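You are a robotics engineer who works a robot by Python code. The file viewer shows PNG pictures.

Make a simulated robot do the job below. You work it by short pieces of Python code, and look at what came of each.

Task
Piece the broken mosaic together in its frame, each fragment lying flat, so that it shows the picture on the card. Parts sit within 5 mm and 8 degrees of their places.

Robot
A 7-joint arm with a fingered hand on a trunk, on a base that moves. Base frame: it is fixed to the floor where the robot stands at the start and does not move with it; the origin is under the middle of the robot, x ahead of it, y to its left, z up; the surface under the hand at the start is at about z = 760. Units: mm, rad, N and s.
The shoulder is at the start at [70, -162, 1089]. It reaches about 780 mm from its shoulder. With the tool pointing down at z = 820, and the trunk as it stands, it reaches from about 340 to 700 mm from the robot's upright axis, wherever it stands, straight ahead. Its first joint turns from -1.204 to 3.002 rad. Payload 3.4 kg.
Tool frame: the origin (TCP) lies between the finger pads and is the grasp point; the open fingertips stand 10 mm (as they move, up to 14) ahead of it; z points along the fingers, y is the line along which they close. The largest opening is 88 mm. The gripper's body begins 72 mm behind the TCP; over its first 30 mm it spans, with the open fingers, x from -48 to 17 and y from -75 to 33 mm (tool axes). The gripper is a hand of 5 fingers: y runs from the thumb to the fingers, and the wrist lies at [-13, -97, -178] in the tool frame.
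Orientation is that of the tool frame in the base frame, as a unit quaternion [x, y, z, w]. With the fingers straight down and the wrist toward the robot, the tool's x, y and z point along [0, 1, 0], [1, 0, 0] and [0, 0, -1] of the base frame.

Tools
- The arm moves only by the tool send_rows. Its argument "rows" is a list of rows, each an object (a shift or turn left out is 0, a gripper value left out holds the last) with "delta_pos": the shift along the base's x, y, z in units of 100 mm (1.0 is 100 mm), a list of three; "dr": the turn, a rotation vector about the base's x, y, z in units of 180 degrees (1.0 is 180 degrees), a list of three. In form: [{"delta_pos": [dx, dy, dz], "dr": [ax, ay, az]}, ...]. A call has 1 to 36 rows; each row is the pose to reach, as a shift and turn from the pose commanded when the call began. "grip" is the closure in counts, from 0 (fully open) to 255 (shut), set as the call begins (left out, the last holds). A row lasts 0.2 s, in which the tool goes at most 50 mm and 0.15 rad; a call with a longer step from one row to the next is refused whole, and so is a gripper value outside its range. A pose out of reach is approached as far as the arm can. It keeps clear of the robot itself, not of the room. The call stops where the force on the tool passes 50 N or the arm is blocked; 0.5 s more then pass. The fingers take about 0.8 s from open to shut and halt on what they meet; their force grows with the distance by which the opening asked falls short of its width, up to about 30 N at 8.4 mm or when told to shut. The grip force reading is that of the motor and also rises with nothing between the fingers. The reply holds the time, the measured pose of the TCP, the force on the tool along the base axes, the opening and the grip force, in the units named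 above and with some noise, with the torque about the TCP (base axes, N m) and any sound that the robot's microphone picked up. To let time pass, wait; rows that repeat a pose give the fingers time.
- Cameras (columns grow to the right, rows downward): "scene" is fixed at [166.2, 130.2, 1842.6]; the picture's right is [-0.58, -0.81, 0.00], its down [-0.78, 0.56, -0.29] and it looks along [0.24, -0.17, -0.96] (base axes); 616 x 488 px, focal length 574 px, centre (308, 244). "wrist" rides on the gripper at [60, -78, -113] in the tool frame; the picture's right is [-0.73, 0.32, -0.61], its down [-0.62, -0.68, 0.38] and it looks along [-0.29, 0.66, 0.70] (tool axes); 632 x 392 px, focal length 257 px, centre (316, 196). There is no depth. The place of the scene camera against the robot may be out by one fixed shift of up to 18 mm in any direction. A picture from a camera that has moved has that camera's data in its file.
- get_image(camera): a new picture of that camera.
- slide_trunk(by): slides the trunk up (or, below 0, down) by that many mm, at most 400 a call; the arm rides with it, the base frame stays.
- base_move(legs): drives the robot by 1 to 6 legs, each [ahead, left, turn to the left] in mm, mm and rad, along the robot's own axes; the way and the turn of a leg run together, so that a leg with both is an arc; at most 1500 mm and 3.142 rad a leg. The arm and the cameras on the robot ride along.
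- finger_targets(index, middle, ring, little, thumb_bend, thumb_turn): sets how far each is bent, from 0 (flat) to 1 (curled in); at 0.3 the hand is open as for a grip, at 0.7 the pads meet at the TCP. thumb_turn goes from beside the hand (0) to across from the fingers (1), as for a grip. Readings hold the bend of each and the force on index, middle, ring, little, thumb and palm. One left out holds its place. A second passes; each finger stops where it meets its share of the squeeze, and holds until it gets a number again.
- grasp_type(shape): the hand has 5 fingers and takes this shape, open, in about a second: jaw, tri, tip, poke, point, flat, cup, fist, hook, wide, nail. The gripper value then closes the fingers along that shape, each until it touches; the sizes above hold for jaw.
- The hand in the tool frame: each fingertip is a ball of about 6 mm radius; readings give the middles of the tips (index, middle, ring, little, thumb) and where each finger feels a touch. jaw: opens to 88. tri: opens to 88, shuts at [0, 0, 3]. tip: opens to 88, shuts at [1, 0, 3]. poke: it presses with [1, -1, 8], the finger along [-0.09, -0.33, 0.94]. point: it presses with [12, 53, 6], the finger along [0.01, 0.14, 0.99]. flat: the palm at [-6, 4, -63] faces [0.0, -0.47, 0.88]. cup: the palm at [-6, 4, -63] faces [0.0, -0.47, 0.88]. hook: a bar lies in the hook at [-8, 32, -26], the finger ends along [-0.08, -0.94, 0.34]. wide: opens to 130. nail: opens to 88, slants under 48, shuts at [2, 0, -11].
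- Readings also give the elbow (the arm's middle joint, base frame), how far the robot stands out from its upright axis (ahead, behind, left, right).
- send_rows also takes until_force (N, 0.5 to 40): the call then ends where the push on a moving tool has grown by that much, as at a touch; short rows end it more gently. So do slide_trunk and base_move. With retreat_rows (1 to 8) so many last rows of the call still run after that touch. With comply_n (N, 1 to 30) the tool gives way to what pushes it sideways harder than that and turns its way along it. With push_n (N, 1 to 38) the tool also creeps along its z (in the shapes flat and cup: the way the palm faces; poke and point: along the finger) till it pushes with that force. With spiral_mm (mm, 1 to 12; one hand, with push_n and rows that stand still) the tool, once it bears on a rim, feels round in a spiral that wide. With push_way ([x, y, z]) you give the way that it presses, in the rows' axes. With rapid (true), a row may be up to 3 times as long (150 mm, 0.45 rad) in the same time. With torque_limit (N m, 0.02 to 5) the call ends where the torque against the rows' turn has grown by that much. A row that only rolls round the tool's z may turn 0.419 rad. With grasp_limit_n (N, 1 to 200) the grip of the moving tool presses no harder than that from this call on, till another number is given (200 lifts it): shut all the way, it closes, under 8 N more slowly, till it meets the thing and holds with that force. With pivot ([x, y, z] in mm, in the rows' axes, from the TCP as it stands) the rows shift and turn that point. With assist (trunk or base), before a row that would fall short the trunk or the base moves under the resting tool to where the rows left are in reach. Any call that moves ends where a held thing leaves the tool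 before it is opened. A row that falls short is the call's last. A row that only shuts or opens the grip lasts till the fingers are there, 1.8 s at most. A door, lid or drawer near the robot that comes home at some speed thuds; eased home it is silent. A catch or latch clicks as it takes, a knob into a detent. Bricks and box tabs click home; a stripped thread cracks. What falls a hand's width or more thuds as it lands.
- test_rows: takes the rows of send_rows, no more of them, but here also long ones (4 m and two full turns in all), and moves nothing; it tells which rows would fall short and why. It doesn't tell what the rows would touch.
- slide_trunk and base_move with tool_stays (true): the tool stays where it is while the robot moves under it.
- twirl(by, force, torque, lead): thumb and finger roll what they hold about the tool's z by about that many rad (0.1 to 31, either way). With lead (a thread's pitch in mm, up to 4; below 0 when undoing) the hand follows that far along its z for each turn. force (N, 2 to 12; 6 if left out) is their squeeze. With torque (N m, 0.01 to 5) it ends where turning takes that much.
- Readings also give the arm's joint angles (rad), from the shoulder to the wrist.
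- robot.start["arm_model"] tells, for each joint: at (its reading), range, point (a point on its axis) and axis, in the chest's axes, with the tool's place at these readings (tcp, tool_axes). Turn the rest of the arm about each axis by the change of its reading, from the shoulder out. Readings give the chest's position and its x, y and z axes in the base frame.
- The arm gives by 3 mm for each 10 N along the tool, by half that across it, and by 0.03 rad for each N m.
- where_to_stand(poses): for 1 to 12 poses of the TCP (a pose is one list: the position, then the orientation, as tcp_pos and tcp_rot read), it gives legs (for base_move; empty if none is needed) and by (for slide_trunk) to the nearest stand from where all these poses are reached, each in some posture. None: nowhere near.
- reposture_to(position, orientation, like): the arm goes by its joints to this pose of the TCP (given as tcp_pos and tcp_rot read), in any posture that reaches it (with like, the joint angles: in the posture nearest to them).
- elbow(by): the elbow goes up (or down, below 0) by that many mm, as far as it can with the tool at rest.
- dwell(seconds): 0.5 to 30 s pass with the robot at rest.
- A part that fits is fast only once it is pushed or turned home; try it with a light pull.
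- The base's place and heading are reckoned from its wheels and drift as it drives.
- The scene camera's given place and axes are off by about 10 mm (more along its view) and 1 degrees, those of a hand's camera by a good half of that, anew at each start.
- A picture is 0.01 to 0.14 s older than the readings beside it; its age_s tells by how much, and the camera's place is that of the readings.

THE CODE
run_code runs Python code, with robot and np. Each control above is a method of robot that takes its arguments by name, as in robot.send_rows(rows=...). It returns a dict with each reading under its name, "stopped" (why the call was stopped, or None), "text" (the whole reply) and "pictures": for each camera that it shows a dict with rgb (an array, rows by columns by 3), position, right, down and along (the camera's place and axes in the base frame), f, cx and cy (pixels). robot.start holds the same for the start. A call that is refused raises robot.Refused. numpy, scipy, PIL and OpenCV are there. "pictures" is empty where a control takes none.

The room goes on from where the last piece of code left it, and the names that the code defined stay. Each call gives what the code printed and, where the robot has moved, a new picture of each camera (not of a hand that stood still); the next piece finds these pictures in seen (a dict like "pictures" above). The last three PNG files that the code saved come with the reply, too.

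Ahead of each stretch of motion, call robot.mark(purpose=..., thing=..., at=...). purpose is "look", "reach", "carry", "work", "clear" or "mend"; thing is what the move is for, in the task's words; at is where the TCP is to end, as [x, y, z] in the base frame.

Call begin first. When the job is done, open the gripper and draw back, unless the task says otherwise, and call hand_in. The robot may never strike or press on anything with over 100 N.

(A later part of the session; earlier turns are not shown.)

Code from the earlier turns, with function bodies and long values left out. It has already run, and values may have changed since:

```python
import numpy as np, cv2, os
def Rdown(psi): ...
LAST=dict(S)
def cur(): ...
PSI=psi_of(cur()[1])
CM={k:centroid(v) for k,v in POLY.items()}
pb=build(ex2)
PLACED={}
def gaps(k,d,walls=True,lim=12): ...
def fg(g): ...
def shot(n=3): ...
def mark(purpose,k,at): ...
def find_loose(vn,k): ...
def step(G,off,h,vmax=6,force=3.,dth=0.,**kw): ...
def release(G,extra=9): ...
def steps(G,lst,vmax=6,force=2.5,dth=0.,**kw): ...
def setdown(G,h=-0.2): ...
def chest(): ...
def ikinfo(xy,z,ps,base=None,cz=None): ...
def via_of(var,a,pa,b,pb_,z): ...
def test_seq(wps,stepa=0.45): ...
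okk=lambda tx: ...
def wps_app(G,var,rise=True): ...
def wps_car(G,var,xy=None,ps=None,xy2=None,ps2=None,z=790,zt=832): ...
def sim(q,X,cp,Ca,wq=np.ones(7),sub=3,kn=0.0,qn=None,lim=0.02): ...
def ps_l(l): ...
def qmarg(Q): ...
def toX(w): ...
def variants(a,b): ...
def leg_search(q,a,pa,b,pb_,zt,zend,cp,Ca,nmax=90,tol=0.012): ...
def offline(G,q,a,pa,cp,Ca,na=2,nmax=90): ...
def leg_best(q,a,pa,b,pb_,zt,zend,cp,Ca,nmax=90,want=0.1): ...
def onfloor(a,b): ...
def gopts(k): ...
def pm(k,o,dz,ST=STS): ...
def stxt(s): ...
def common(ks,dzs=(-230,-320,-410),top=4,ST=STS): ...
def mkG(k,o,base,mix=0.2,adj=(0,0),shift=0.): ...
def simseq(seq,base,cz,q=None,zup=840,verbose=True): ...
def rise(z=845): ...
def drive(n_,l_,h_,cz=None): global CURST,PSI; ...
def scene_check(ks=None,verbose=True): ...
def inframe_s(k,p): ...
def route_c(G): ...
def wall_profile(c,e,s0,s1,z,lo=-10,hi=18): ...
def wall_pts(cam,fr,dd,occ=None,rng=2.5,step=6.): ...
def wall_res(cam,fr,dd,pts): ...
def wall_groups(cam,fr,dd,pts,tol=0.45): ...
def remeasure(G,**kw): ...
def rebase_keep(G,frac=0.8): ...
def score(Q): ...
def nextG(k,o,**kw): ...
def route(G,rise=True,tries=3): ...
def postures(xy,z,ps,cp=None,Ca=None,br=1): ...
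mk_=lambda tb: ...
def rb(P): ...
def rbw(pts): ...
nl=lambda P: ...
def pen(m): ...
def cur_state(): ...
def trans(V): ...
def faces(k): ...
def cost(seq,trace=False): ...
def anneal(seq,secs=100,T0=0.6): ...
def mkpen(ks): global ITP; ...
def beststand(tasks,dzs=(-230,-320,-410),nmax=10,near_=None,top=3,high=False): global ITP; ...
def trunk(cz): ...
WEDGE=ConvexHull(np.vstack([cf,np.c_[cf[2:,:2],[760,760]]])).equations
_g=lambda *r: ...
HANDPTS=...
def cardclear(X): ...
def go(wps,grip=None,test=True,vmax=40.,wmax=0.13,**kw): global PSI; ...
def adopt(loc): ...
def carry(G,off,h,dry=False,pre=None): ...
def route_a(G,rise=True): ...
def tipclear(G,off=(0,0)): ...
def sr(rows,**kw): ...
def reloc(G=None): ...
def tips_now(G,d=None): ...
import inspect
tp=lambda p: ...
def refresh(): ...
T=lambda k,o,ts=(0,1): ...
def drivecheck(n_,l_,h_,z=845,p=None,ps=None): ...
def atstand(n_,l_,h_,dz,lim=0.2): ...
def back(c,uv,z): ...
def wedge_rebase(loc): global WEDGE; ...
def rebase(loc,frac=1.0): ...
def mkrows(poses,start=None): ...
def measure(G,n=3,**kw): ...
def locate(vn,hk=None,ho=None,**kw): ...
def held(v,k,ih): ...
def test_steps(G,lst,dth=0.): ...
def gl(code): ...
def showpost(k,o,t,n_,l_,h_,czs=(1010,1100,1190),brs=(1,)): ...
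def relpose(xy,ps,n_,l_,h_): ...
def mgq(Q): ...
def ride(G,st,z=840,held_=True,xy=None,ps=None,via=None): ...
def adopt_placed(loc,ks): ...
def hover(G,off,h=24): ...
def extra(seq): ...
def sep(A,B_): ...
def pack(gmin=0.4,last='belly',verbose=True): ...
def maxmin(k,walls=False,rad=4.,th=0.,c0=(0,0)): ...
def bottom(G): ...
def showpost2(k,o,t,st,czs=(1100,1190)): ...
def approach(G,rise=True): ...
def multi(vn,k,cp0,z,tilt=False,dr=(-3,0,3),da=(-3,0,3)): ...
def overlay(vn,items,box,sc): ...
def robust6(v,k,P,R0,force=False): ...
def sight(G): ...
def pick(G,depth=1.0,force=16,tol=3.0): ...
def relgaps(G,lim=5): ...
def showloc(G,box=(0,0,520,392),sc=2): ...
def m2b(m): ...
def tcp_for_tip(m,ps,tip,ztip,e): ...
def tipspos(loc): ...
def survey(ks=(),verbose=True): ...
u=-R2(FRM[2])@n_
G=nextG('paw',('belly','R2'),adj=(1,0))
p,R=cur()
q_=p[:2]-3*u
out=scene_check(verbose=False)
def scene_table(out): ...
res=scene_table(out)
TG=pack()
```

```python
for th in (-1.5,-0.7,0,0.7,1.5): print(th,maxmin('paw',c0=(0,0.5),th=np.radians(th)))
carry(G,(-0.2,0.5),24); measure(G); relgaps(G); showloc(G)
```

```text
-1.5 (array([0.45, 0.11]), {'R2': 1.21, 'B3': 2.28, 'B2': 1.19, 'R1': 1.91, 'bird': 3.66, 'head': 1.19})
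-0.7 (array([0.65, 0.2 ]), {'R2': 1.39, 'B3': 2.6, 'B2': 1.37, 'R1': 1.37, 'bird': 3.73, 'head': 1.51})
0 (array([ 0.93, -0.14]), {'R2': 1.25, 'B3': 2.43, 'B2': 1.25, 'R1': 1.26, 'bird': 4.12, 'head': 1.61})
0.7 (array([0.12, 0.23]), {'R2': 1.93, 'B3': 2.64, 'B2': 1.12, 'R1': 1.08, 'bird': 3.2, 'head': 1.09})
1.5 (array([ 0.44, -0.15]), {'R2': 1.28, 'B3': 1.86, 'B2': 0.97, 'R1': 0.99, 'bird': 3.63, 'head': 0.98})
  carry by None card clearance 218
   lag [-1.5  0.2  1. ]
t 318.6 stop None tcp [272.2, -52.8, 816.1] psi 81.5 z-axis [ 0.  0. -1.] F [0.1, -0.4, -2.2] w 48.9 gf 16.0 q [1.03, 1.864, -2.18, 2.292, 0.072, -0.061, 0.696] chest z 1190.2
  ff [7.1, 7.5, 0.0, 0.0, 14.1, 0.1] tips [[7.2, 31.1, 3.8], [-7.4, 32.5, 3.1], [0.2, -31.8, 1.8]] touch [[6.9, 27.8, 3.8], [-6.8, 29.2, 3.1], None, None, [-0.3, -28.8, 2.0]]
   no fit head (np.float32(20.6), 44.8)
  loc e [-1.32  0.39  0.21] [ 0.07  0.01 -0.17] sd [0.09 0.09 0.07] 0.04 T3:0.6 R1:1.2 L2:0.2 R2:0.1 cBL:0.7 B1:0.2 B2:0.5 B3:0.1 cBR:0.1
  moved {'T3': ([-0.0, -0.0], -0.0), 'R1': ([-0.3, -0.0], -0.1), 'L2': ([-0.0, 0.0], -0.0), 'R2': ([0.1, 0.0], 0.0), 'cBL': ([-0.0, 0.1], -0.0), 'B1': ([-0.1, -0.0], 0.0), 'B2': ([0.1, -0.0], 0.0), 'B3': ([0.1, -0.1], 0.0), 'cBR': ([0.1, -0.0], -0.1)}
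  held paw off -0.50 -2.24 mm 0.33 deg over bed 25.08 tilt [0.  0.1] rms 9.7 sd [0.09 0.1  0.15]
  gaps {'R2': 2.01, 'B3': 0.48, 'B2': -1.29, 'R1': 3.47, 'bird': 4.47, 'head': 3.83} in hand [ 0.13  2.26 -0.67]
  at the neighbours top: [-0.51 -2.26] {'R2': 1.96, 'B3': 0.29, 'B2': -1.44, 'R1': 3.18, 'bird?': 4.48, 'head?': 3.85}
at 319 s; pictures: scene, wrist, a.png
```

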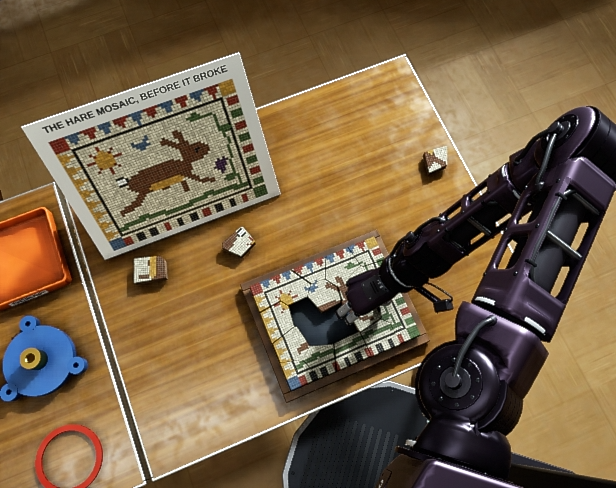

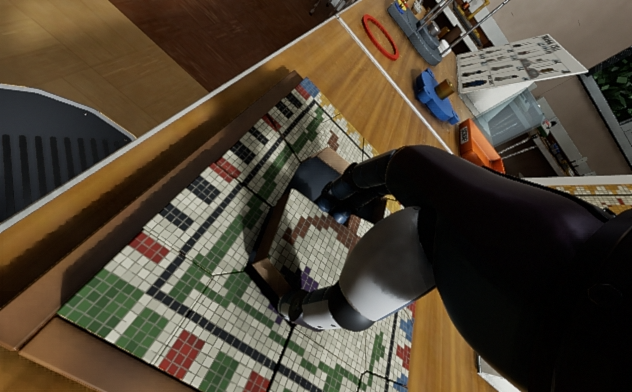

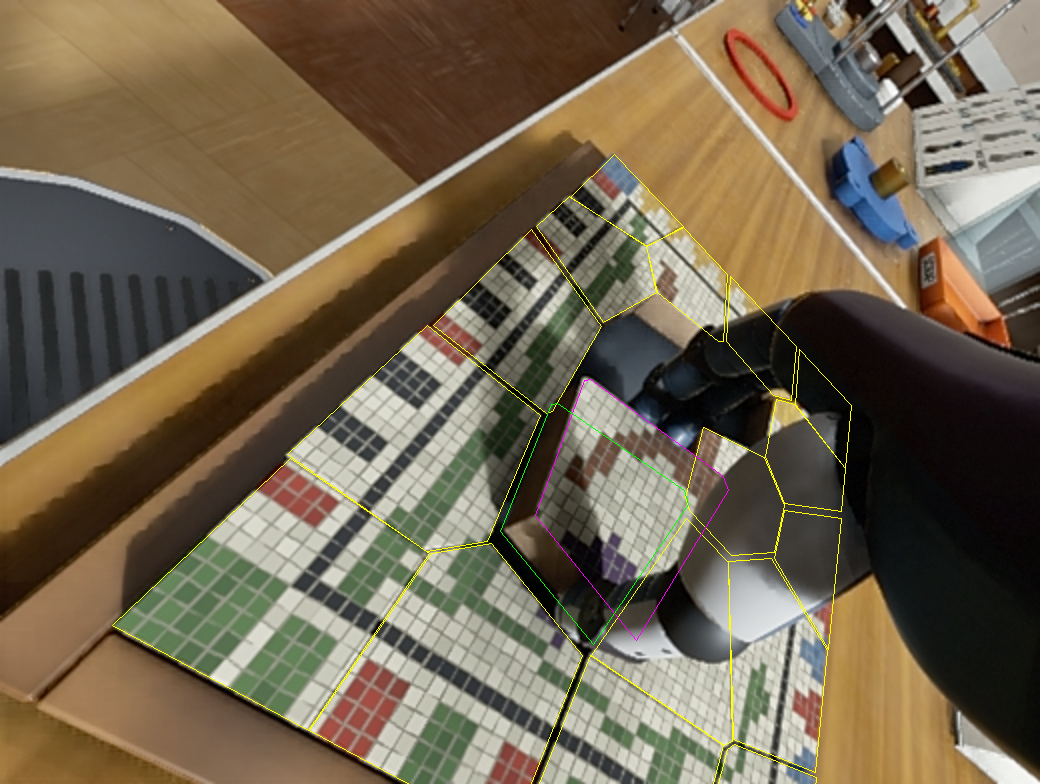

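```python
steps(G,[((0.4,0.1),22)],vmax=4,force=2.,dth=np.radians(-0.5)); measure(G); relgaps(G)
```

```text
lag [ 0.2 -0.2 -0. ]
t 319.3 stop None tcp [274.5, -54.3, 813.0] psi 80.7 z-axis [-0.002  0.004 -1.   ] F [-0.1, -0.9, -1.8] w 48.8 gf 16.0 q [1.07, 1.864, -2.217, 2.274, 0.07, -0.054, 0.703] chest z 1190.2
   no fit head (np.float32(18.3), 44.1)
  loc e [-0.86 -0.27 -0.31] [-0.04 -0.08 -0.08] sd [0.08 0.09 0.07] 0.04 T3:0.8 R1:0.9 L2:0.2 R2:0.2 cBL:0.9 B1:0.1 B2:0.1 B3:0.1 cBR:0.1
  moved {'T3': ([-0.1, -0.0], -0.1), 'R1': ([-0.2, -0.0], -0.1), 'L2': ([-0.0, 0.0], 0.0), 'R2': ([0.1, 0.0], -0.0), 'cBL': ([-0.0, 0.1], -0.1), 'B1': ([-0.1, -0.0], 0.0), 'B2': ([0.1, -0.1], 0.0), 'B3': ([0.1, -0.1], 0.0), 'cBR': ([0.1, -0.0], -0.1)}
  held paw off 1.15 0.86 mm -0.44 deg over bed 21.51 tilt [0.1 0.1] rms 9.5 sd [0.09 0.1  0.16]
  gaps {'R2': 1.18, 'B3': 3.26, 'B2': 2.2, 'R1': 0.46, 'bird': 3.64, 'head': 0.81} in hand [ 0.16  2.23 -0.71]
  at the neighbours top: [1.11 0.83] {'R2': 1.14, 'B3': 3.05, 'B2': 1.99, 'R1': 0.23, 'bird?': 3.63, 'head?': 0.85}
at 319 s; pictures: scene, wrist
```

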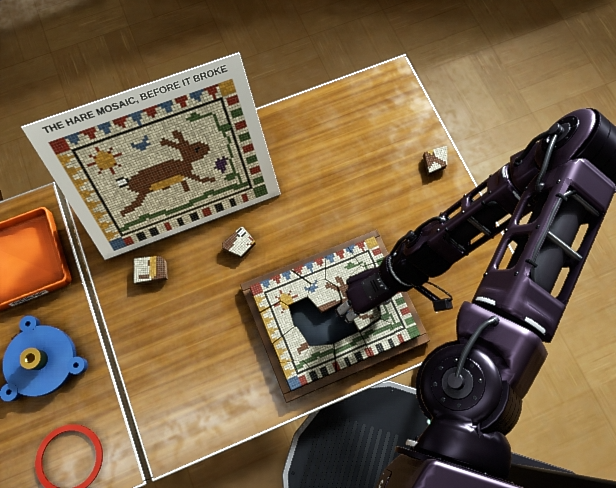

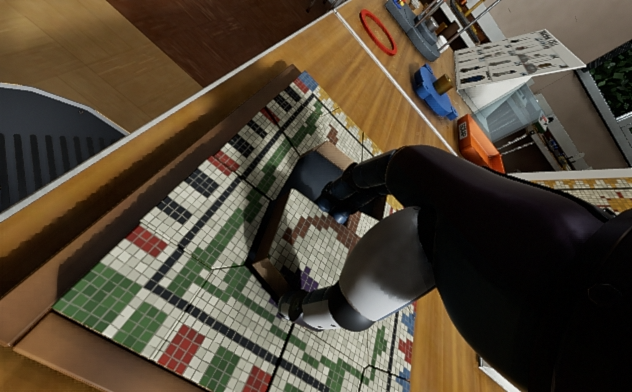

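```python
steps(G,[((0.5,0.1),20.6),((0.6,0.1),13.5)],vmax=3,force=2.,dth=np.radians(-0.4)); measure(G); relgaps(G)
```

```text
lag [ 2.1 -0.5  1.4]
t 320.6 stop None tcp [276.0, -54.1, 806.4] psi 80.7 z-axis [-0.002  0.004 -1.   ] F [-0.2, 0.1, -1.0] w 48.8 gf 16.4 q [1.134, 1.852, -2.285, 2.255, 0.058, -0.054, 0.705] chest z 1190.2
   no fit L1 (np.float32(31.0), 59.8)
   no fit head (np.float32(18.1), 44.7)
  loc e [-2.17 -0.49 -0.42] [-0.04 -0.07 -0.08] sd [0.08 0.09 0.07] 0.04 T3:0.6 R1:0.8 L2:0.2 R2:0.2 cBL:0.4 B1:0.2 B2:0.3 B3:0.1 cBR:0.1
  moved {'T3': ([-0.1, 0.0], -0.1), 'R1': ([-0.2, 0.0], -0.1), 'L2': ([-0.0, 0.1], -0.1), 'R2': ([0.1, 0.0], 0.0), 'cBL': ([-0.0, 0.1], 0.0), 'B1': ([-0.1, 0.0], 0.0), 'B2': ([0.1, -0.1], 0.0), 'B3': ([0.1, -0.1], 0.0), 'cBR': ([0.1, -0.0], -0.1)}
  held paw off 1.14 1.07 mm -0.39 deg over bed 14.80 tilt [0.1 0.1] rms 9.8 sd [0.09 0.1  0.16]
  gaps {'R2': 1.27, 'B3': 3.48, 'B2': 2.37, 'R1': 0.24, 'bird': 3.48, 'head': 0.59} in hand [ 0.14  2.23 -0.71]
  at the neighbours top: [1.11 1.04] {'R2': 1.2, 'B3': 3.26, 'B2': 2.13, 'R1': 0.0, 'bird?': 3.48, 'head?': 0.62}
at 321 s; pictures: scene, wrist
```

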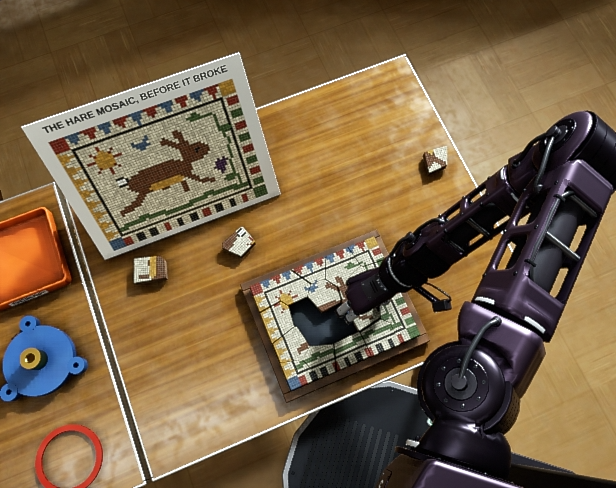

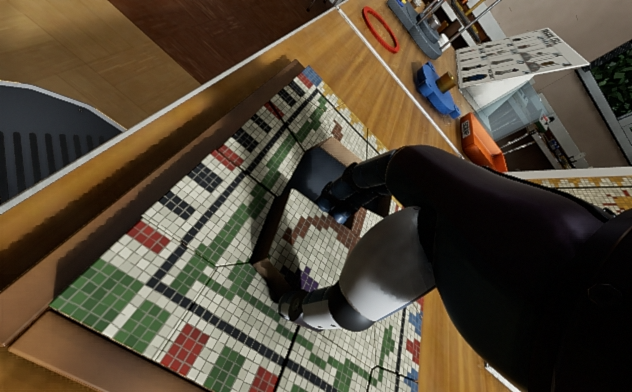

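```python
steps(G,[((2.0,0.0),10.8)],vmax=3,force=2.); measure(G); g=relgaps(G)
```

```text
lag [-0.1 -0.3 -1.2]
t 321.4 stop None tcp [274.7, -55.0, 801.2] psi 80.7 z-axis [ 0.003 -0.006 -1.   ] F [-0.8, 0.2, -1.2] w 48.8 gf 16.5 q [1.173, 1.843, -2.327, 2.248, 0.051, -0.072, 0.705] chest z 1190.2
   no fit head (np.float32(21.5), 47.3)
  loc e [-1.45  0.04 -0.17] [-0.05  0.1  -0.09] sd [0.08 0.08 0.06] 0.04 T3:0.4 L1:0.4 R1:1.3 L2:0.5 R2:0.2 cBL:0.5 B1:0.4 B2:0.5 B3:0.1 cBR:0.2
  moved {'T3': ([-0.1, -0.0], -0.1), 'L1': ([-0.1, 0.1], -0.0), 'R1': ([-0.3, -0.0], -0.1), 'L2': ([0.0, 0.0], -0.0), 'R2': ([0.1, 0.0], -0.0), 'cBL': ([-0.0, 0.0], 0.1), 'B1': ([-0.0, 0.0], 0.1), 'B2': ([0.2, -0.0], -0.0), 'B3': ([0.2, -0.1], 0.0), 'cBR': ([0.1, -0.0], -0.1)}
  held paw off 1.60 0.54 mm -0.44 deg over bed 9.81 tilt [-0.5 -0.1] rms 9.7 sd [0.09 0.09 0.16]
  gaps {'R2': 0.67, 'B3': 2.87, 'B2': 2.19, 'R1': 0.66, 'bird': 4.18, 'head': 1.0} in hand [ 0.16  2.23 -0.7 ]
  at the neighbours top: [1.68 0.56] {'R2': 0.52, 'B3': 2.61, 'B2': 2.09, 'R1': 0.25, 'bird?': 4.23, 'head?': 0.97}
at 321 s; pictures: scene, wrist
```

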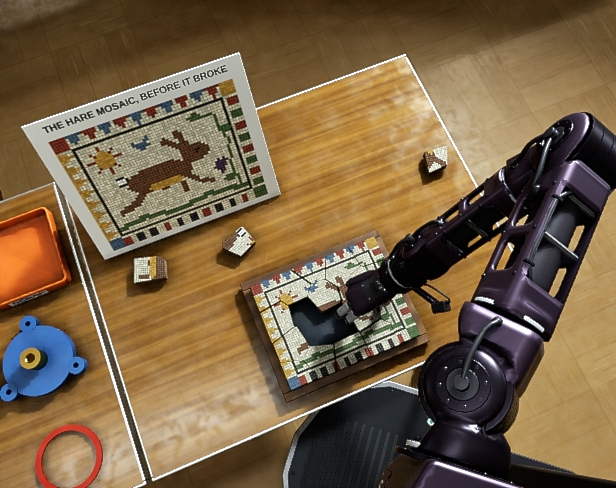

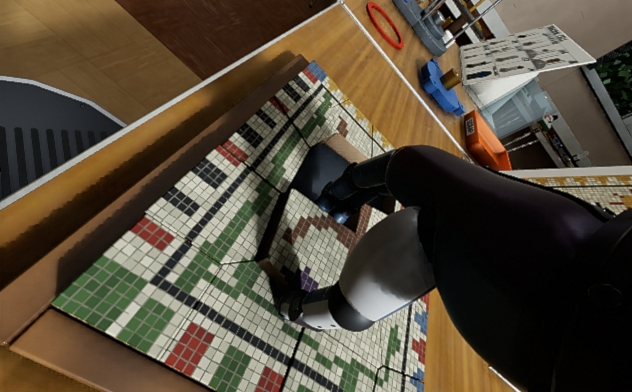

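```python
release(G,extra=8); showloc(G); TG=pack()
```

```text
t 322.8 stop None tcp [274.5, -55.1, 801.5] psi 80.7 z-axis [ 0.003 -0.006 -1.   ] F [0.5, -0.2, -0.5] w 66.8 gf 0.0 q [1.169, 1.843, -2.325, 2.25, 0.051, -0.072, 0.705] chest z 1190.2
  ff [0.0, 0.0, 0.0, 0.1, 0.0, 0.0] tips [[8.6, 39.1, 4.2], [-6.6, 39.5, 4.2], [-0.2, -40.3, 1.9]] touch None
  loc e [-1.49  0.07 -0.19] [-0.06  0.1  -0.09] sd [0.08 0.08 0.07] 0.04 T3:0.3 R1:1.3 L2:0.5 R2:0.3 cBL:0.7 B1:0.2 B2:0.5 B3:0.1 cBR:0.2
  moved {'T3': ([-0.1, -0.0], -0.1), 'R1': ([-0.3, -0.0], -0.1), 'L2': ([-0.0, 0.0], -0.0), 'R2': ([0.1, 0.0], -0.0), 'cBL': ([-0.0, 0.0], 0.2), 'B1': ([-0.1, 0.0], 0.1), 'B2': ([0.1, 0.0], 0.0), 'B3': ([0.2, -0.1], 0.0), 'cBR': ([0.1, -0.0], -0.1)}
  held paw off 1.33 0.73 mm 0.03 deg over bed 0.14 tilt [ 0.1 -0. ] rms 9.3 sd [0.07 0.06 0.11]
  gaps {'R2': 1.08, 'B3': 3.2, 'B2': 2.19, 'R1': 0.31, 'bird': 3.82, 'head': 0.66}
  room for belly 1.97 {'tail': [-1.1, 1.0], 'haunch': [-0.8, -0.0], 'belly': [0.2, 0.7]}
at 323 s; pictures: scene, wrist, a.png
```

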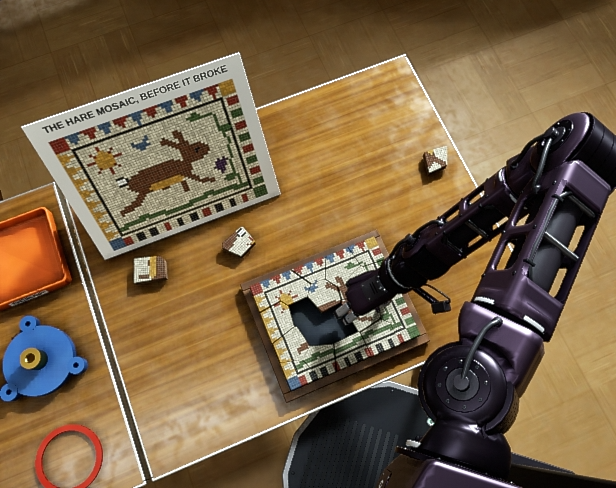

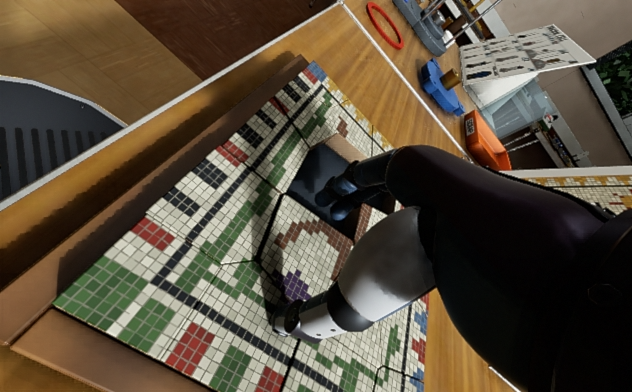

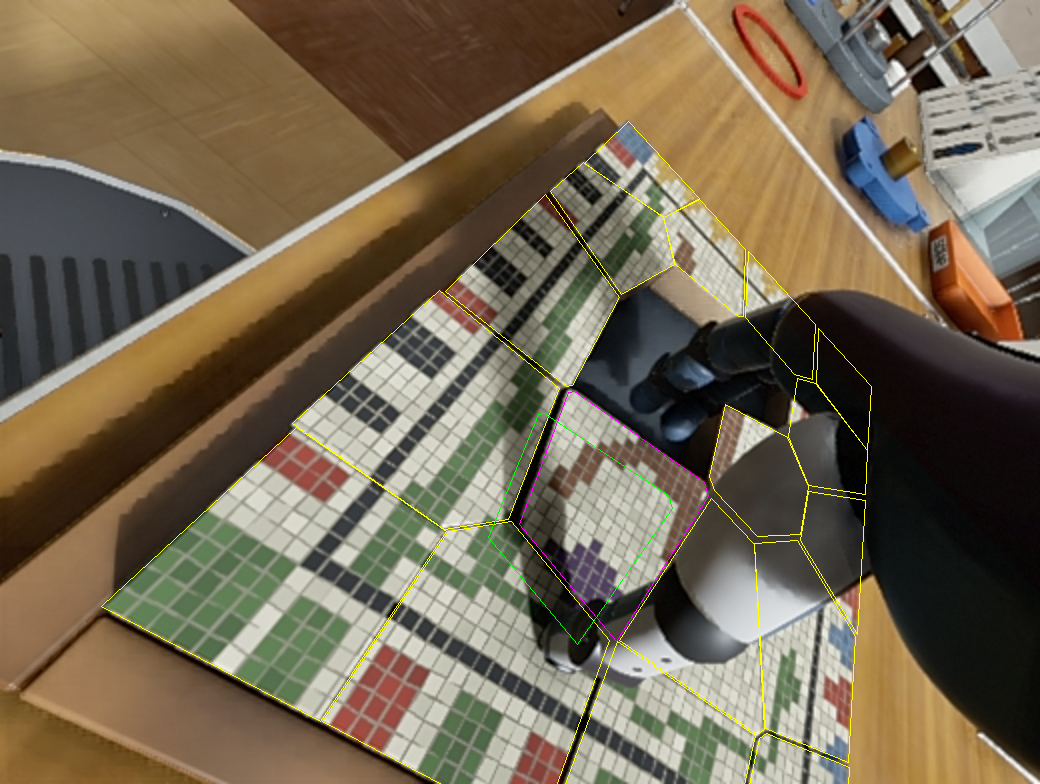

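```python
exec(inspect.getsource(carry).replace("cardclear(X)<35","cardclear(X)<min(35,cardclear(np.array([[*a,779,pa]]))-3)"))
G=nextG('tail',('haunch','T1'))
x_=np.r_[G['xy'],779,G['ps']]; Pp=HANDPTS@Rdown(x_[3]).T+x_[:3]; dd=(Pp@WEDGE[:,:3].T+WEDGE[:,3]).max(1)
for i in np.argsort(dd)[:5]: print(HANDPTS[i],dd[i].round(1))
if route_a(G): approach(G); print(LAST['elbow']); print(carry(G,(0,0),24,dry=True))
```

```text
tail ('haunch', 'T1') w 43.1 off 0.0 mg 15.3 pick [514.  68.] 10 place [330.  36.] 167 clear [(118.2, 'belly'), (381.1, 'haunch')]
[-48.  62. -25.] 18.2
[-35.  35.  21.] 21.2
[-14.  50.   9.] 21.7
[14. 50.  9.] 30.7
[-48.  62. -60.] 35.6
  approach by None card clearance 32
   lag [-2.1  2.6  1.6]
t 326.2 stop None tcp [511.7, 70.3, 807.6] psi 10.7 z-axis [-0.006  0.005 -1.   ] F [0.0, 0.0, -0.2] w 66.4 gf 0.0 q [1.358, 1.223, -2.068, 1.868, 0.433, -0.906, 1.787] chest z 1190.2
  seen tail [513.9  66.8 780.3] 103.2 deg expected [514.1  67.7] 103.1 rms 9.8 con 52.4
[370.9, -162.1, 1149.4]
  carry by None card clearance 39
True
at 326 s; pictures: scene, wrist
```

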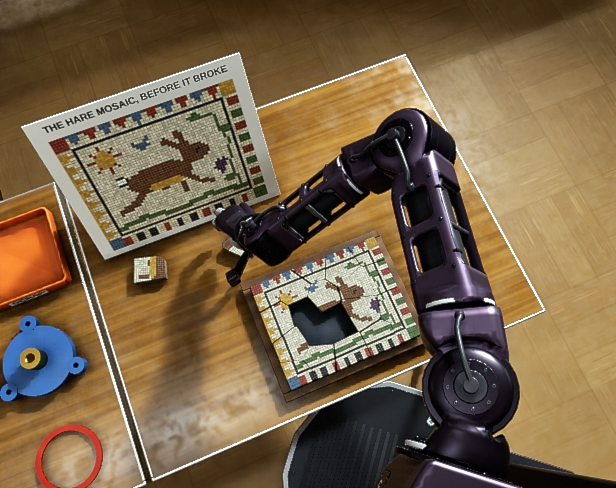

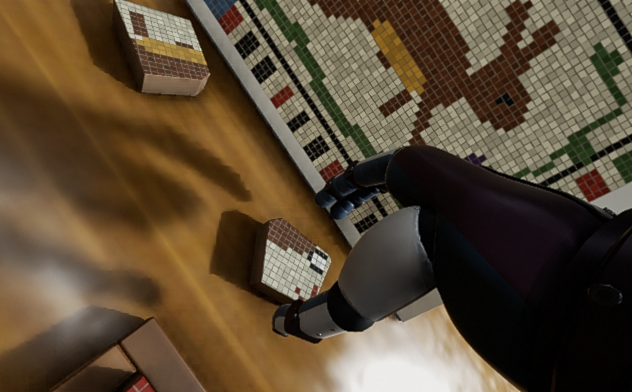

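```python
pick(G,depth=0.8,tol=2.0)
for d_ in (TG['tail'],(0,0),(-1.3,-1),(-1.3,-2),(-1.3,-3)): print(d_,fg(gaps('tail',np.r_[d_,0],lim=7)))
off,gg=maxmin('tail',c0=(-1,-1)); print(off,gg)
carry(G,off,24); measure(G); relgaps(G); showloc(G)
```

```text
lag [ 2.3 -1.9 -2.4]
t 327.8 stop None tcp [515.9, 64.9, 777.1] psi 10.2 z-axis [ 0.006 -0.005 -1.   ] F [0.4, -0.5, 0.0] w 57.0 gf 0.0 q [1.265, 1.178, -2.061, 1.785, 0.351, -0.869, 1.868] chest z 1188.3
  before closing [ 2.48 -0.95 -3.  ] miss [ 2.5 -1.2]
   lag [-0.4 -1.8 -0.4]
t 328.6 stop None tcp [513.8, 65.3, 776.7] psi 10.1 z-axis [-0.002  0.001 -1.   ] F [-0.2, 0.6, 0.3] w 57.0 gf 0.0 q [1.264, 1.176, -2.059, 1.784, 0.356, -0.862, 1.869] chest z 1188.3
t 329.9 stop None tcp [513.7, 65.3, 776.6] psi 10.1 z-axis [-0.002  0.001 -1.   ] F [-0.2, 0.6, 0.1] w 37.3 gf 16.6 q [1.264, 1.176, -2.059, 1.784, 0.356, -0.862, 1.869] chest z 1188.3
  ff [6.2, 6.1, 0.0, 0.0, 12.3, 0.0] tips [[6.9, 24.1, 2.9], [-7.1, 24.8, 3.4], [-0.2, -24.8, 2.9]] touch [[6.9, 21.2, 5.1], [-7.0, 21.0, 2.9], None, None, [0.0, -21.4, 3.7]]
  in hand [ 0.73  0.61 -4.09] tilt [-0.3 -0.1] turned 0.1 rms 8.5 con 50.1
[-1.05171044  0.96595071] {'L2': 2.28, 'T1': 1.13, 'L1': 1.19, 'bird': 0.4}
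(0, 0) {'L2': 2.19, 'T1': 2.13, 'L1': 2.34, 'bird': -0.27}
(-1.3, -1) {'L2': 0.6, 'T1': 3.09, 'L1': 1.15, 'bird': 1.29}
(-1.3, -2) {'L2': -0.18, 'T1': 4.09, 'L1': 1.26, 'bird': 1.63}
(-1.3, -3) {'L2': -0.95, 'T1': 5.09, 'L1': 1.37, 'bird': 1.96}
[-1.3  -0.37] {'L2': 1.09, 'T1': 2.46, 'L1': 1.08, 'bird': 1.08}
  carry by None card clearance 23
   lag [-1.7  0.8 -0.4]
t 334.9 stop None tcp [328.5, 39.0, 811.4] psi 166.5 z-axis [-0.003  0.    -1.   ] F [0.4, -0.7, -1.4] w 34.5 gf 16.2 q [1.368, 1.267, -2.054, 1.874, 2.035, -1.045, -1.922] chest z 1184.4
  ff [8.5, 7.6, 0.0, 0.0, 16.2, 0.1] tips [[7.8, 24.1, 3.3], [-6.8, 24.5, 3.4], [1.6, -25.0, 3.1]] touch [[8.3, 20.5, 3.1], [-6.8, 21.1, 3.1], None, None, [0.9, -22.4, 3.0]]
  loc e [-1.93  1.02  0.69] [ 0.16  0.15 -0.37] sd [0.07 0.07 0.07] 0.03 cTL:0.2 T1:0.2 T2:0.4 T3:0.3 L1:0.3 bird:0.2 head:0.4 R1:0.9 paw:0.2 R2:0.2 B1:0.5 B2:0.8 B3:0.3 cBR:0.2
  moved {'cTL': ([-0.1, -0.1], -0.0), 'T1': ([-0.0, -0.0], -0.2), 'T2': ([-0.1, -0.1], 0.3), 'T3': ([-0.2, -0.0], -0.1), 'L1': ([-0.2, -0.1], 0.1), 'bird': ([0.0, -0.1], 0.0), 'head': ([0.1, -0.0], -0.2), 'R1': ([0.2, 0.2], -0.2), 'paw': ([0.2, 0.1], -0.1), 'R2': ([0.2, 0.1], -0.1), 'B1': ([-0.1, 0.0], -0.0), 'B2': ([-0.0, 0.0], -0.1), 'B3': ([0.1, 0.0], -0.1), 'cBR': ([0.1, 0.0], -0.2)}
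  held tail off -1.91 -3.91 mm -1.35 deg over bed 24.06 tilt [-1.6  0.3] rms 8.3 sd [0.12 0.14 0.22]
  gaps {'L2': -1.89, 'T1': 5.48, 'L1': 0.63, 'bird': 2.69} in hand [ 1.19  0.22 -3.87]
  at the neighbours top: [-1.34 -4.  ] {'L2?': -1.59, 'L1': 0.96, 'bird': 2.27}
at 335 s; pictures: scene, wrist, a.png
```

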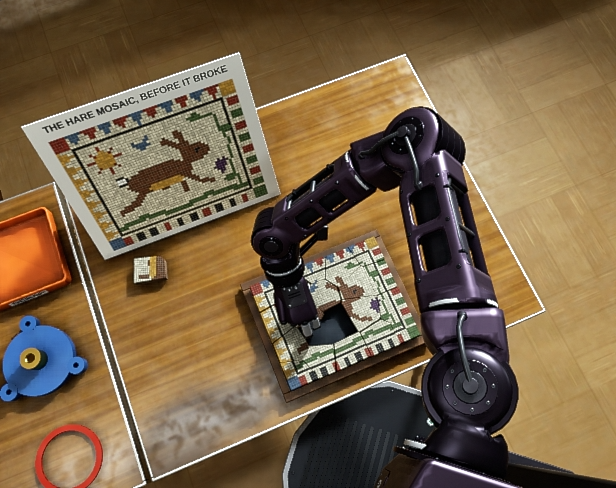

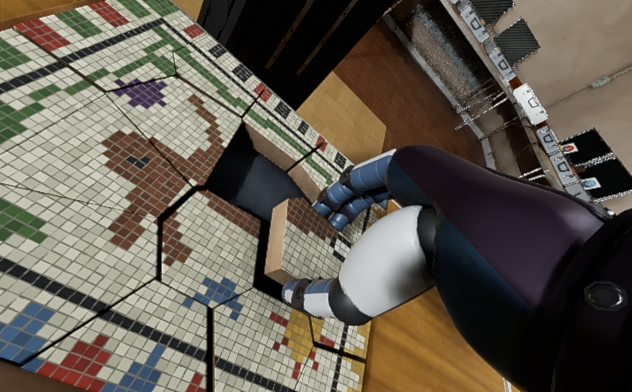

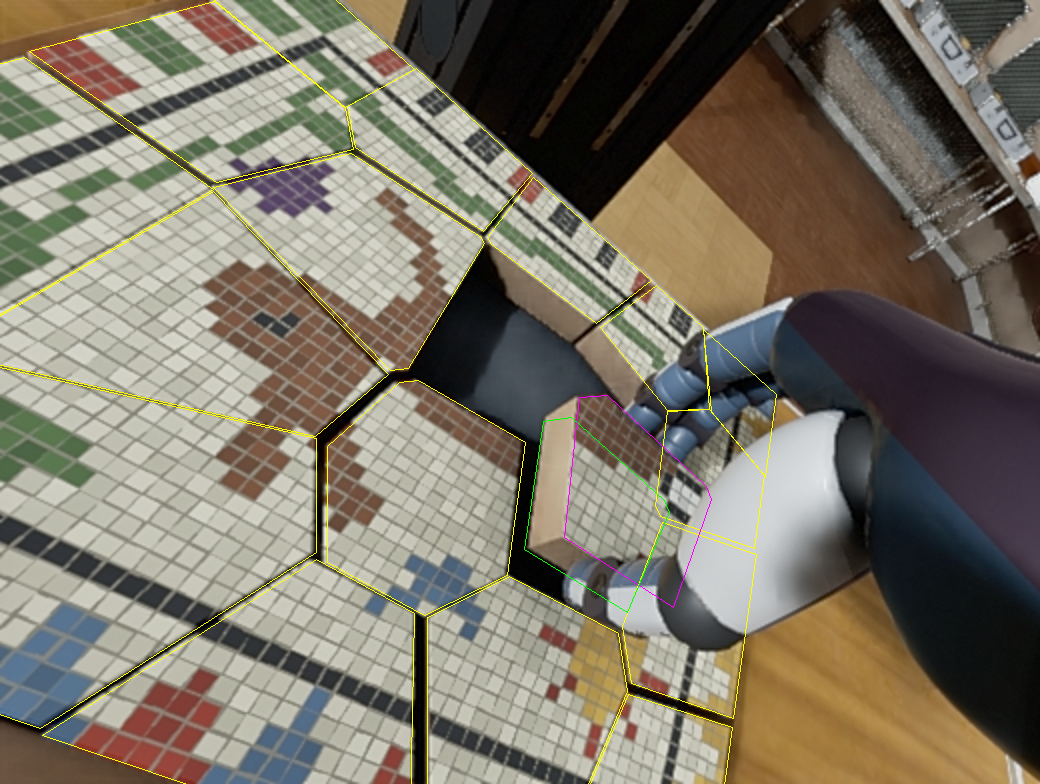

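```python
steps(G,[((-1.8,-0.6),22)],vmax=4,force=2.); measure(G); relgaps(G)
```

```text
lag [ 1.2 -0.7  1.6]
t 335.7 stop None tcp [332.9, 37.6, 810.9] psi 167.8 z-axis [-0.001  0.002 -1.   ] F [-0.7, 0.6, -0.4] w 34.5 gf 15.7 q [1.367, 1.257, -2.051, 1.854, 2.033, -1.066, -1.948] chest z 1184.4
  loc e [-1.97  0.83 -0.17] [-0.01  0.04 -0.19] sd [0.08 0.07 0.08] 0.03 cTL:0.4 T1:0.4 T2:0.6 T3:0.5 bird:0.3 head:0.3 R1:0.5 paw:0.2 R2:0.2 B1:0.3 B2:0.3 B3:0.2 cBR:0.2
  moved {'cTL': ([-0.2, -0.1], -0.0), 'T1': ([-0.1, -0.1], -0.1), 'T2': ([-0.1, -0.1], 0.3), 'T3': ([-0.2, 0.0], -0.1), 'bird': ([0.0, -0.1], 0.0), 'head': ([0.0, -0.0], -0.1), 'R1': ([0.1, 0.2], -0.1), 'paw': ([0.2, 0.1], -0.1), 'R2': ([0.2, 0.1], 0.0), 'B1': ([-0.1, -0.0], 0.1), 'B2': ([0.0, 0.0], -0.0), 'B3': ([0.1, 0.0], 0.0), 'cBR': ([0.1, 0.1], -0.0)}
  held tail off -1.13 0.67 mm 0.12 deg over bed 22.70 tilt [-1.7 -0. ] rms 8.7 sd [0.12 0.14 0.21]
  gaps {'L2': 1.99, 'T1': 1.47, 'L1': 1.1, 'bird': 0.53} in hand [ 1.19  0.22 -3.87]
  at the neighbours top: [-0.54  0.68] {'L2?': 2.37, 'T1': 1.49, 'L1?': 1.69, 'bird': 0.07}
at 336 s; pictures: scene, wrist
```

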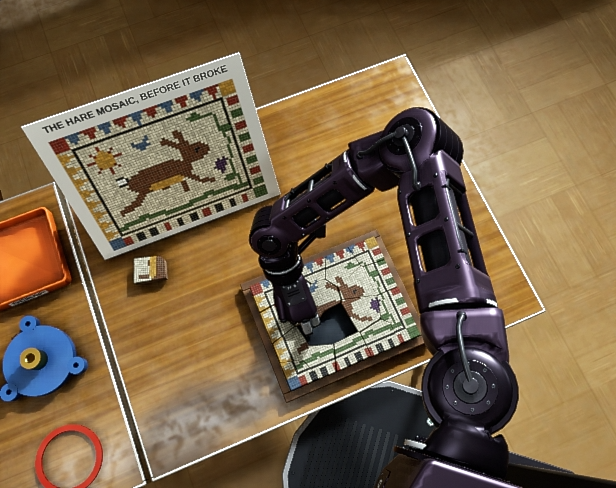

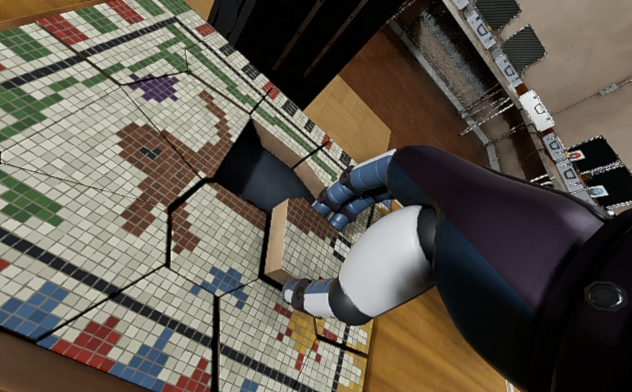

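```python
steps(G,[((-1.9,-0.3),21.0)],vmax=4,force=2.); measure(G); g=relgaps(G)
```

```text
lag [ 1.   1.7 -0.2]
t 336.4 stop None tcp [333.1, 40.2, 809.0] psi 167.8 z-axis [-0.001  0.002 -1.   ] F [0.5, -0.4, -1.4] w 33.9 gf 16.3 q [1.398, 1.243, -2.096, 1.852, 2.047, -1.045, -1.953] chest z 1183.9
  loc e [-2.7  -0.1  -0.19] [-0.    0.02 -0.18] sd [0.08 0.07 0.08] 0.03 cTL:0.5 T1:0.3 T2:0.7 T3:0.4 bird:0.3 head:0.2 R1:0.7 paw:0.2 R2:0.2 B1:0.1 B2:0.3 B3:0.2 cBR:0.4
  moved {'cTL': ([-0.2, -0.2], -0.0), 'T1': ([-0.1, -0.1], -0.2), 'T2': ([-0.2, -0.1], 0.3), 'T3': ([-0.2, -0.0], -0.1), 'bird': ([0.0, -0.1], 0.0), 'head': ([0.0, -0.0], -0.1), 'R1': ([0.1, 0.2], -0.1), 'paw': ([0.2, 0.1], -0.1), 'R2': ([0.2, 0.1], 0.0), 'B1': ([-0.1, -0.0], 0.0), 'B2': ([0.0, 0.0], 0.0), 'B3': ([0.1, 0.0], 0.0), 'cBR': ([0.1, 0.1], -0.0)}
  held tail off -2.78 0.25 mm 1.22 deg over bed 20.80 tilt [-1.2  0.4] rms 8.6 sd [0.11 0.14 0.2 ]
  gaps {'L2': 0.47, 'T1': 1.69, 'L1': -0.86, 'bird': 1.79} in hand [ 1.08 -0.18 -3.9 ]
  at the neighbours top: [-2.35  0.12] {'L2?': 0.64, 'T1': 1.69, 'L1?': -0.42, 'bird': 1.54}
at 336 s; pictures: scene, wrist
```

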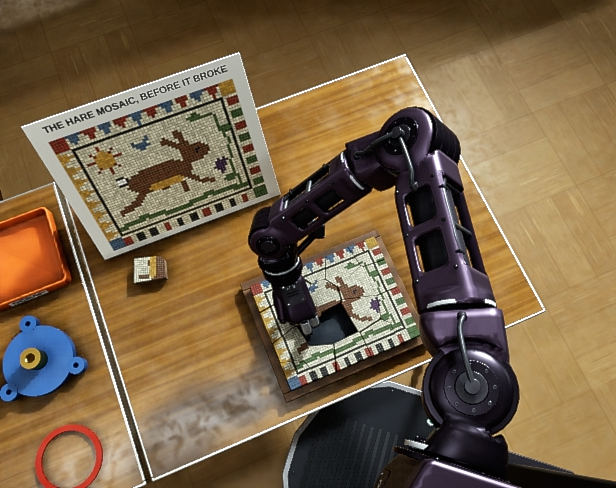

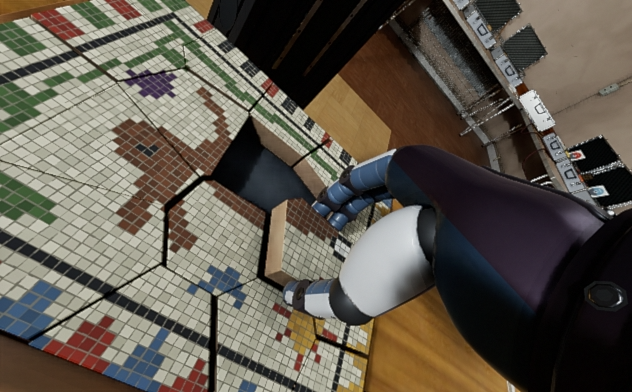

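```python
steps(G,[((-1.8,0.0),20.9)],vmax=4,force=2.); measure(G); g=relgaps(G)
```

```text
lag [-1.1 -1.2  0.2]
t 337.0 stop None tcp [331.6, 38.0, 809.3] psi 166.5 z-axis [ 0.002 -0.003 -1.   ] F [-1.0, -0.3, -1.9] w 33.9 gf 15.4 q [1.398, 1.253, -2.096, 1.857, 2.046, -1.037, -1.937] chest z 1183.9
  loc e [-1.01  0.82 -0.49] [ 0.11  0.05 -0.15] sd [0.08 0.07 0.08] 0.03 cTL:0.3 T1:0.3 T2:0.6 T3:0.4 bird:0.3 head:0.3 R1:0.8 paw:0.2 R2:0.2 B1:0.4 B2:0.5 B3:0.2 cBR:0.3
  moved {'cTL': ([-0.2, -0.1], -0.0), 'T1': ([-0.1, -0.0], -0.2), 'T2': ([-0.2, -0.2], 0.3), 'T3': ([-0.2, -0.0], -0.1), 'bird': ([0.0, -0.1], -0.0), 'head': ([0.0, -0.0], -0.2), 'R1': ([0.1, 0.2], -0.2), 'paw': ([0.2, 0.1], -0.1), 'R2': ([0.2, 0.1], -0.0), 'B1': ([-0.1, -0.0], -0.0), 'B2': ([-0.0, 0.0], -0.1), 'B3': ([0.1, -0.0], -0.0), 'cBR': ([0.1, 0.1], -0.1)}
  held tail off -1.56 0.63 mm -0.07 deg over bed 20.80 tilt [-1.3  0.2] rms 8.4 sd [0.11 0.14 0.2 ]
  gaps {'L2': 1.7, 'T1': 1.43, 'L1': 0.74, 'bird': 1.02} in hand [ 1.08 -0.18 -3.9 ]
  at the neighbours top: [-1.11  0.58] {'L2?': 1.95, 'T1': 1.48, 'L1?': 1.2, 'bird': 0.72}
at 337 s; pictures: scene, wrist
```

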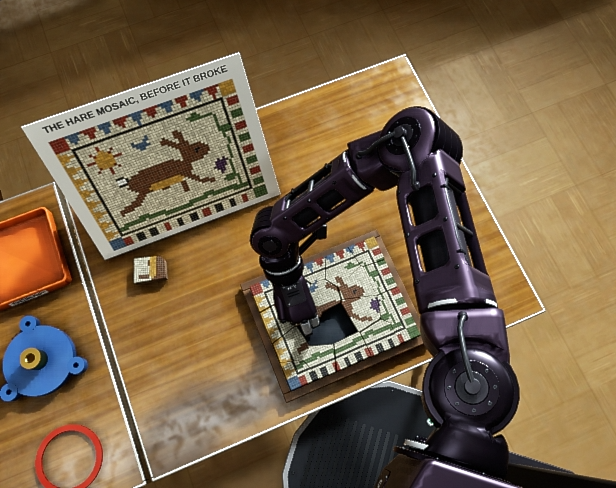

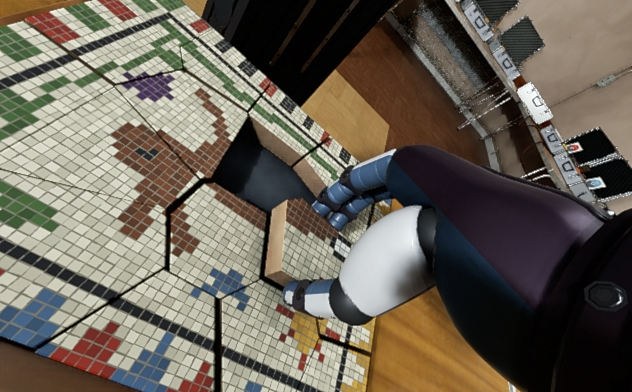

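```python
steps(G,[((-1.6,0.6),18),((-1.6,1.2),14.2)],vmax=3,force=2.5); measure(G); g=relgaps(G)
```

```text
lag [1.4 0.4 1. ]
t 337.9 stop None tcp [333.6, 38.3, 803.7] psi 166.6 z-axis [ 0.001 -0.002 -1.   ] F [0.5, -0.2, -0.6] w 33.9 gf 15.9 q [1.379, 1.241, -2.094, 1.836, 2.051, -1.026, -1.955] chest z 1183.9
  loc e [-2.08  0.52 -1.29] [ 0.06  0.07 -0.2 ] sd [0.08 0.06 0.08] 0.03 cTL:0.5 T1:0.3 T2:0.6 T3:0.4 bird:0.3 head:0.3 R1:0.7 paw:0.2 R2:0.2 B1:0.5 B2:0.3 B3:0.1 cBR:0.2
  moved {'cTL': ([-0.2, -0.1], -0.0), 'T1': ([-0.1, -0.0], -0.1), 'T2': ([-0.1, -0.1], 0.3), 'T3': ([-0.2, -0.0], -0.1), 'bird': ([0.0, -0.1], 0.0), 'head': ([0.0, -0.0], -0.1), 'R1': ([0.1, 0.2], -0.2), 'paw': ([0.2, 0.1], -0.1), 'R2': ([0.2, 0.1], -0.0), 'B1': ([-0.1, -0.0], -0.0), 'B2': ([-0.0, 0.0], -0.0), 'B3': ([0.1, 0.0], 0.0), 'cBR': ([0.1, 0.1], -0.1)}
  held tail off -1.73 1.56 mm -0.02 deg over bed 14.41 tilt [-1.3  0.3] rms 8.3 sd [0.11 0.14 0.2 ]
  gaps {'L2': 2.31, 'T1': 0.51, 'L1': 0.46, 'bird': 0.85} in hand [ 1.08 -0.19 -3.9 ]
  at the neighbours top: [-1.4   1.49] {'L2?': 2.47, 'T1': 0.59, 'L1?': 0.79, 'bird': 0.67}
at 338 s; pictures: scene, wrist
```

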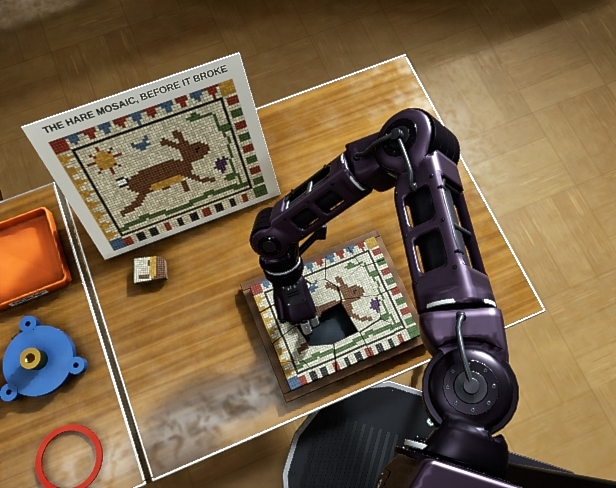

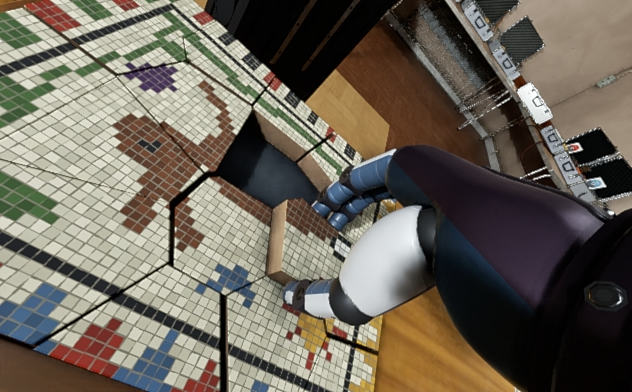

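```python
release(G,extra=8); showloc(G); TG=pack()
```

```text
t 339.3 stop None tcp [333.5, 38.3, 803.7] psi 166.6 z-axis [ 0.002 -0.003 -1.   ] F [0.2, -0.5, 0.2] w 52.7 gf 0.1 q [1.379, 1.241, -2.094, 1.836, 2.049, -1.026, -1.955] chest z 1183.9
  ff [0.0, 0.1, 0.0, 0.0, 0.1, 0.0] tips [[7.9, 31.8, 4.1], [-7.0, 32.1, 3.1], [0.1, -32.2, 3.2]] touch None
  loc e [-2.    0.52 -1.22] [ 0.13  0.1  -0.22] sd [0.08 0.06 0.08] 0.03 cTL:0.3 T1:0.3 T2:0.5 T3:0.3 bird:0.2 head:0.3 R1:0.8 paw:0.2 R2:0.2 B1:0.6 B2:0.6 B3:0.2 cBR:0.2
  moved {'cTL': ([-0.2, -0.1], -0.0), 'T1': ([-0.0, -0.0], -0.2), 'T2': ([-0.1, -0.1], 0.3), 'T3': ([-0.2, -0.0], -0.1), 'bird': ([0.0, -0.1], 0.0), 'head': ([0.0, -0.0], -0.2), 'R1': ([0.2, 0.2], -0.2), 'paw': ([0.2, 0.1], -0.1), 'R2': ([0.2, 0.1], -0.0), 'B1': ([-0.1, -0.0], -0.0), 'B2': ([-0.0, 0.0], -0.1), 'B3': ([0.1, -0.0], -0.0), 'cBR': ([0.1, 0.0], -0.1)}
  held tail off -1.51 1.97 mm 0.05 deg over bed 0.20 tilt [-0.3  0.1] rms 9.0 sd [0.09 0.12 0.2 ]
  gaps {'L2': 2.76, 'T1': 0.13, 'L1': 0.61, 'bird': 0.48}
  room for belly 1.97 {'haunch': [-0.8, -0.0], 'belly': [0.2, 0.7]}
at 339 s; pictures: scene, wrist, a.png
```

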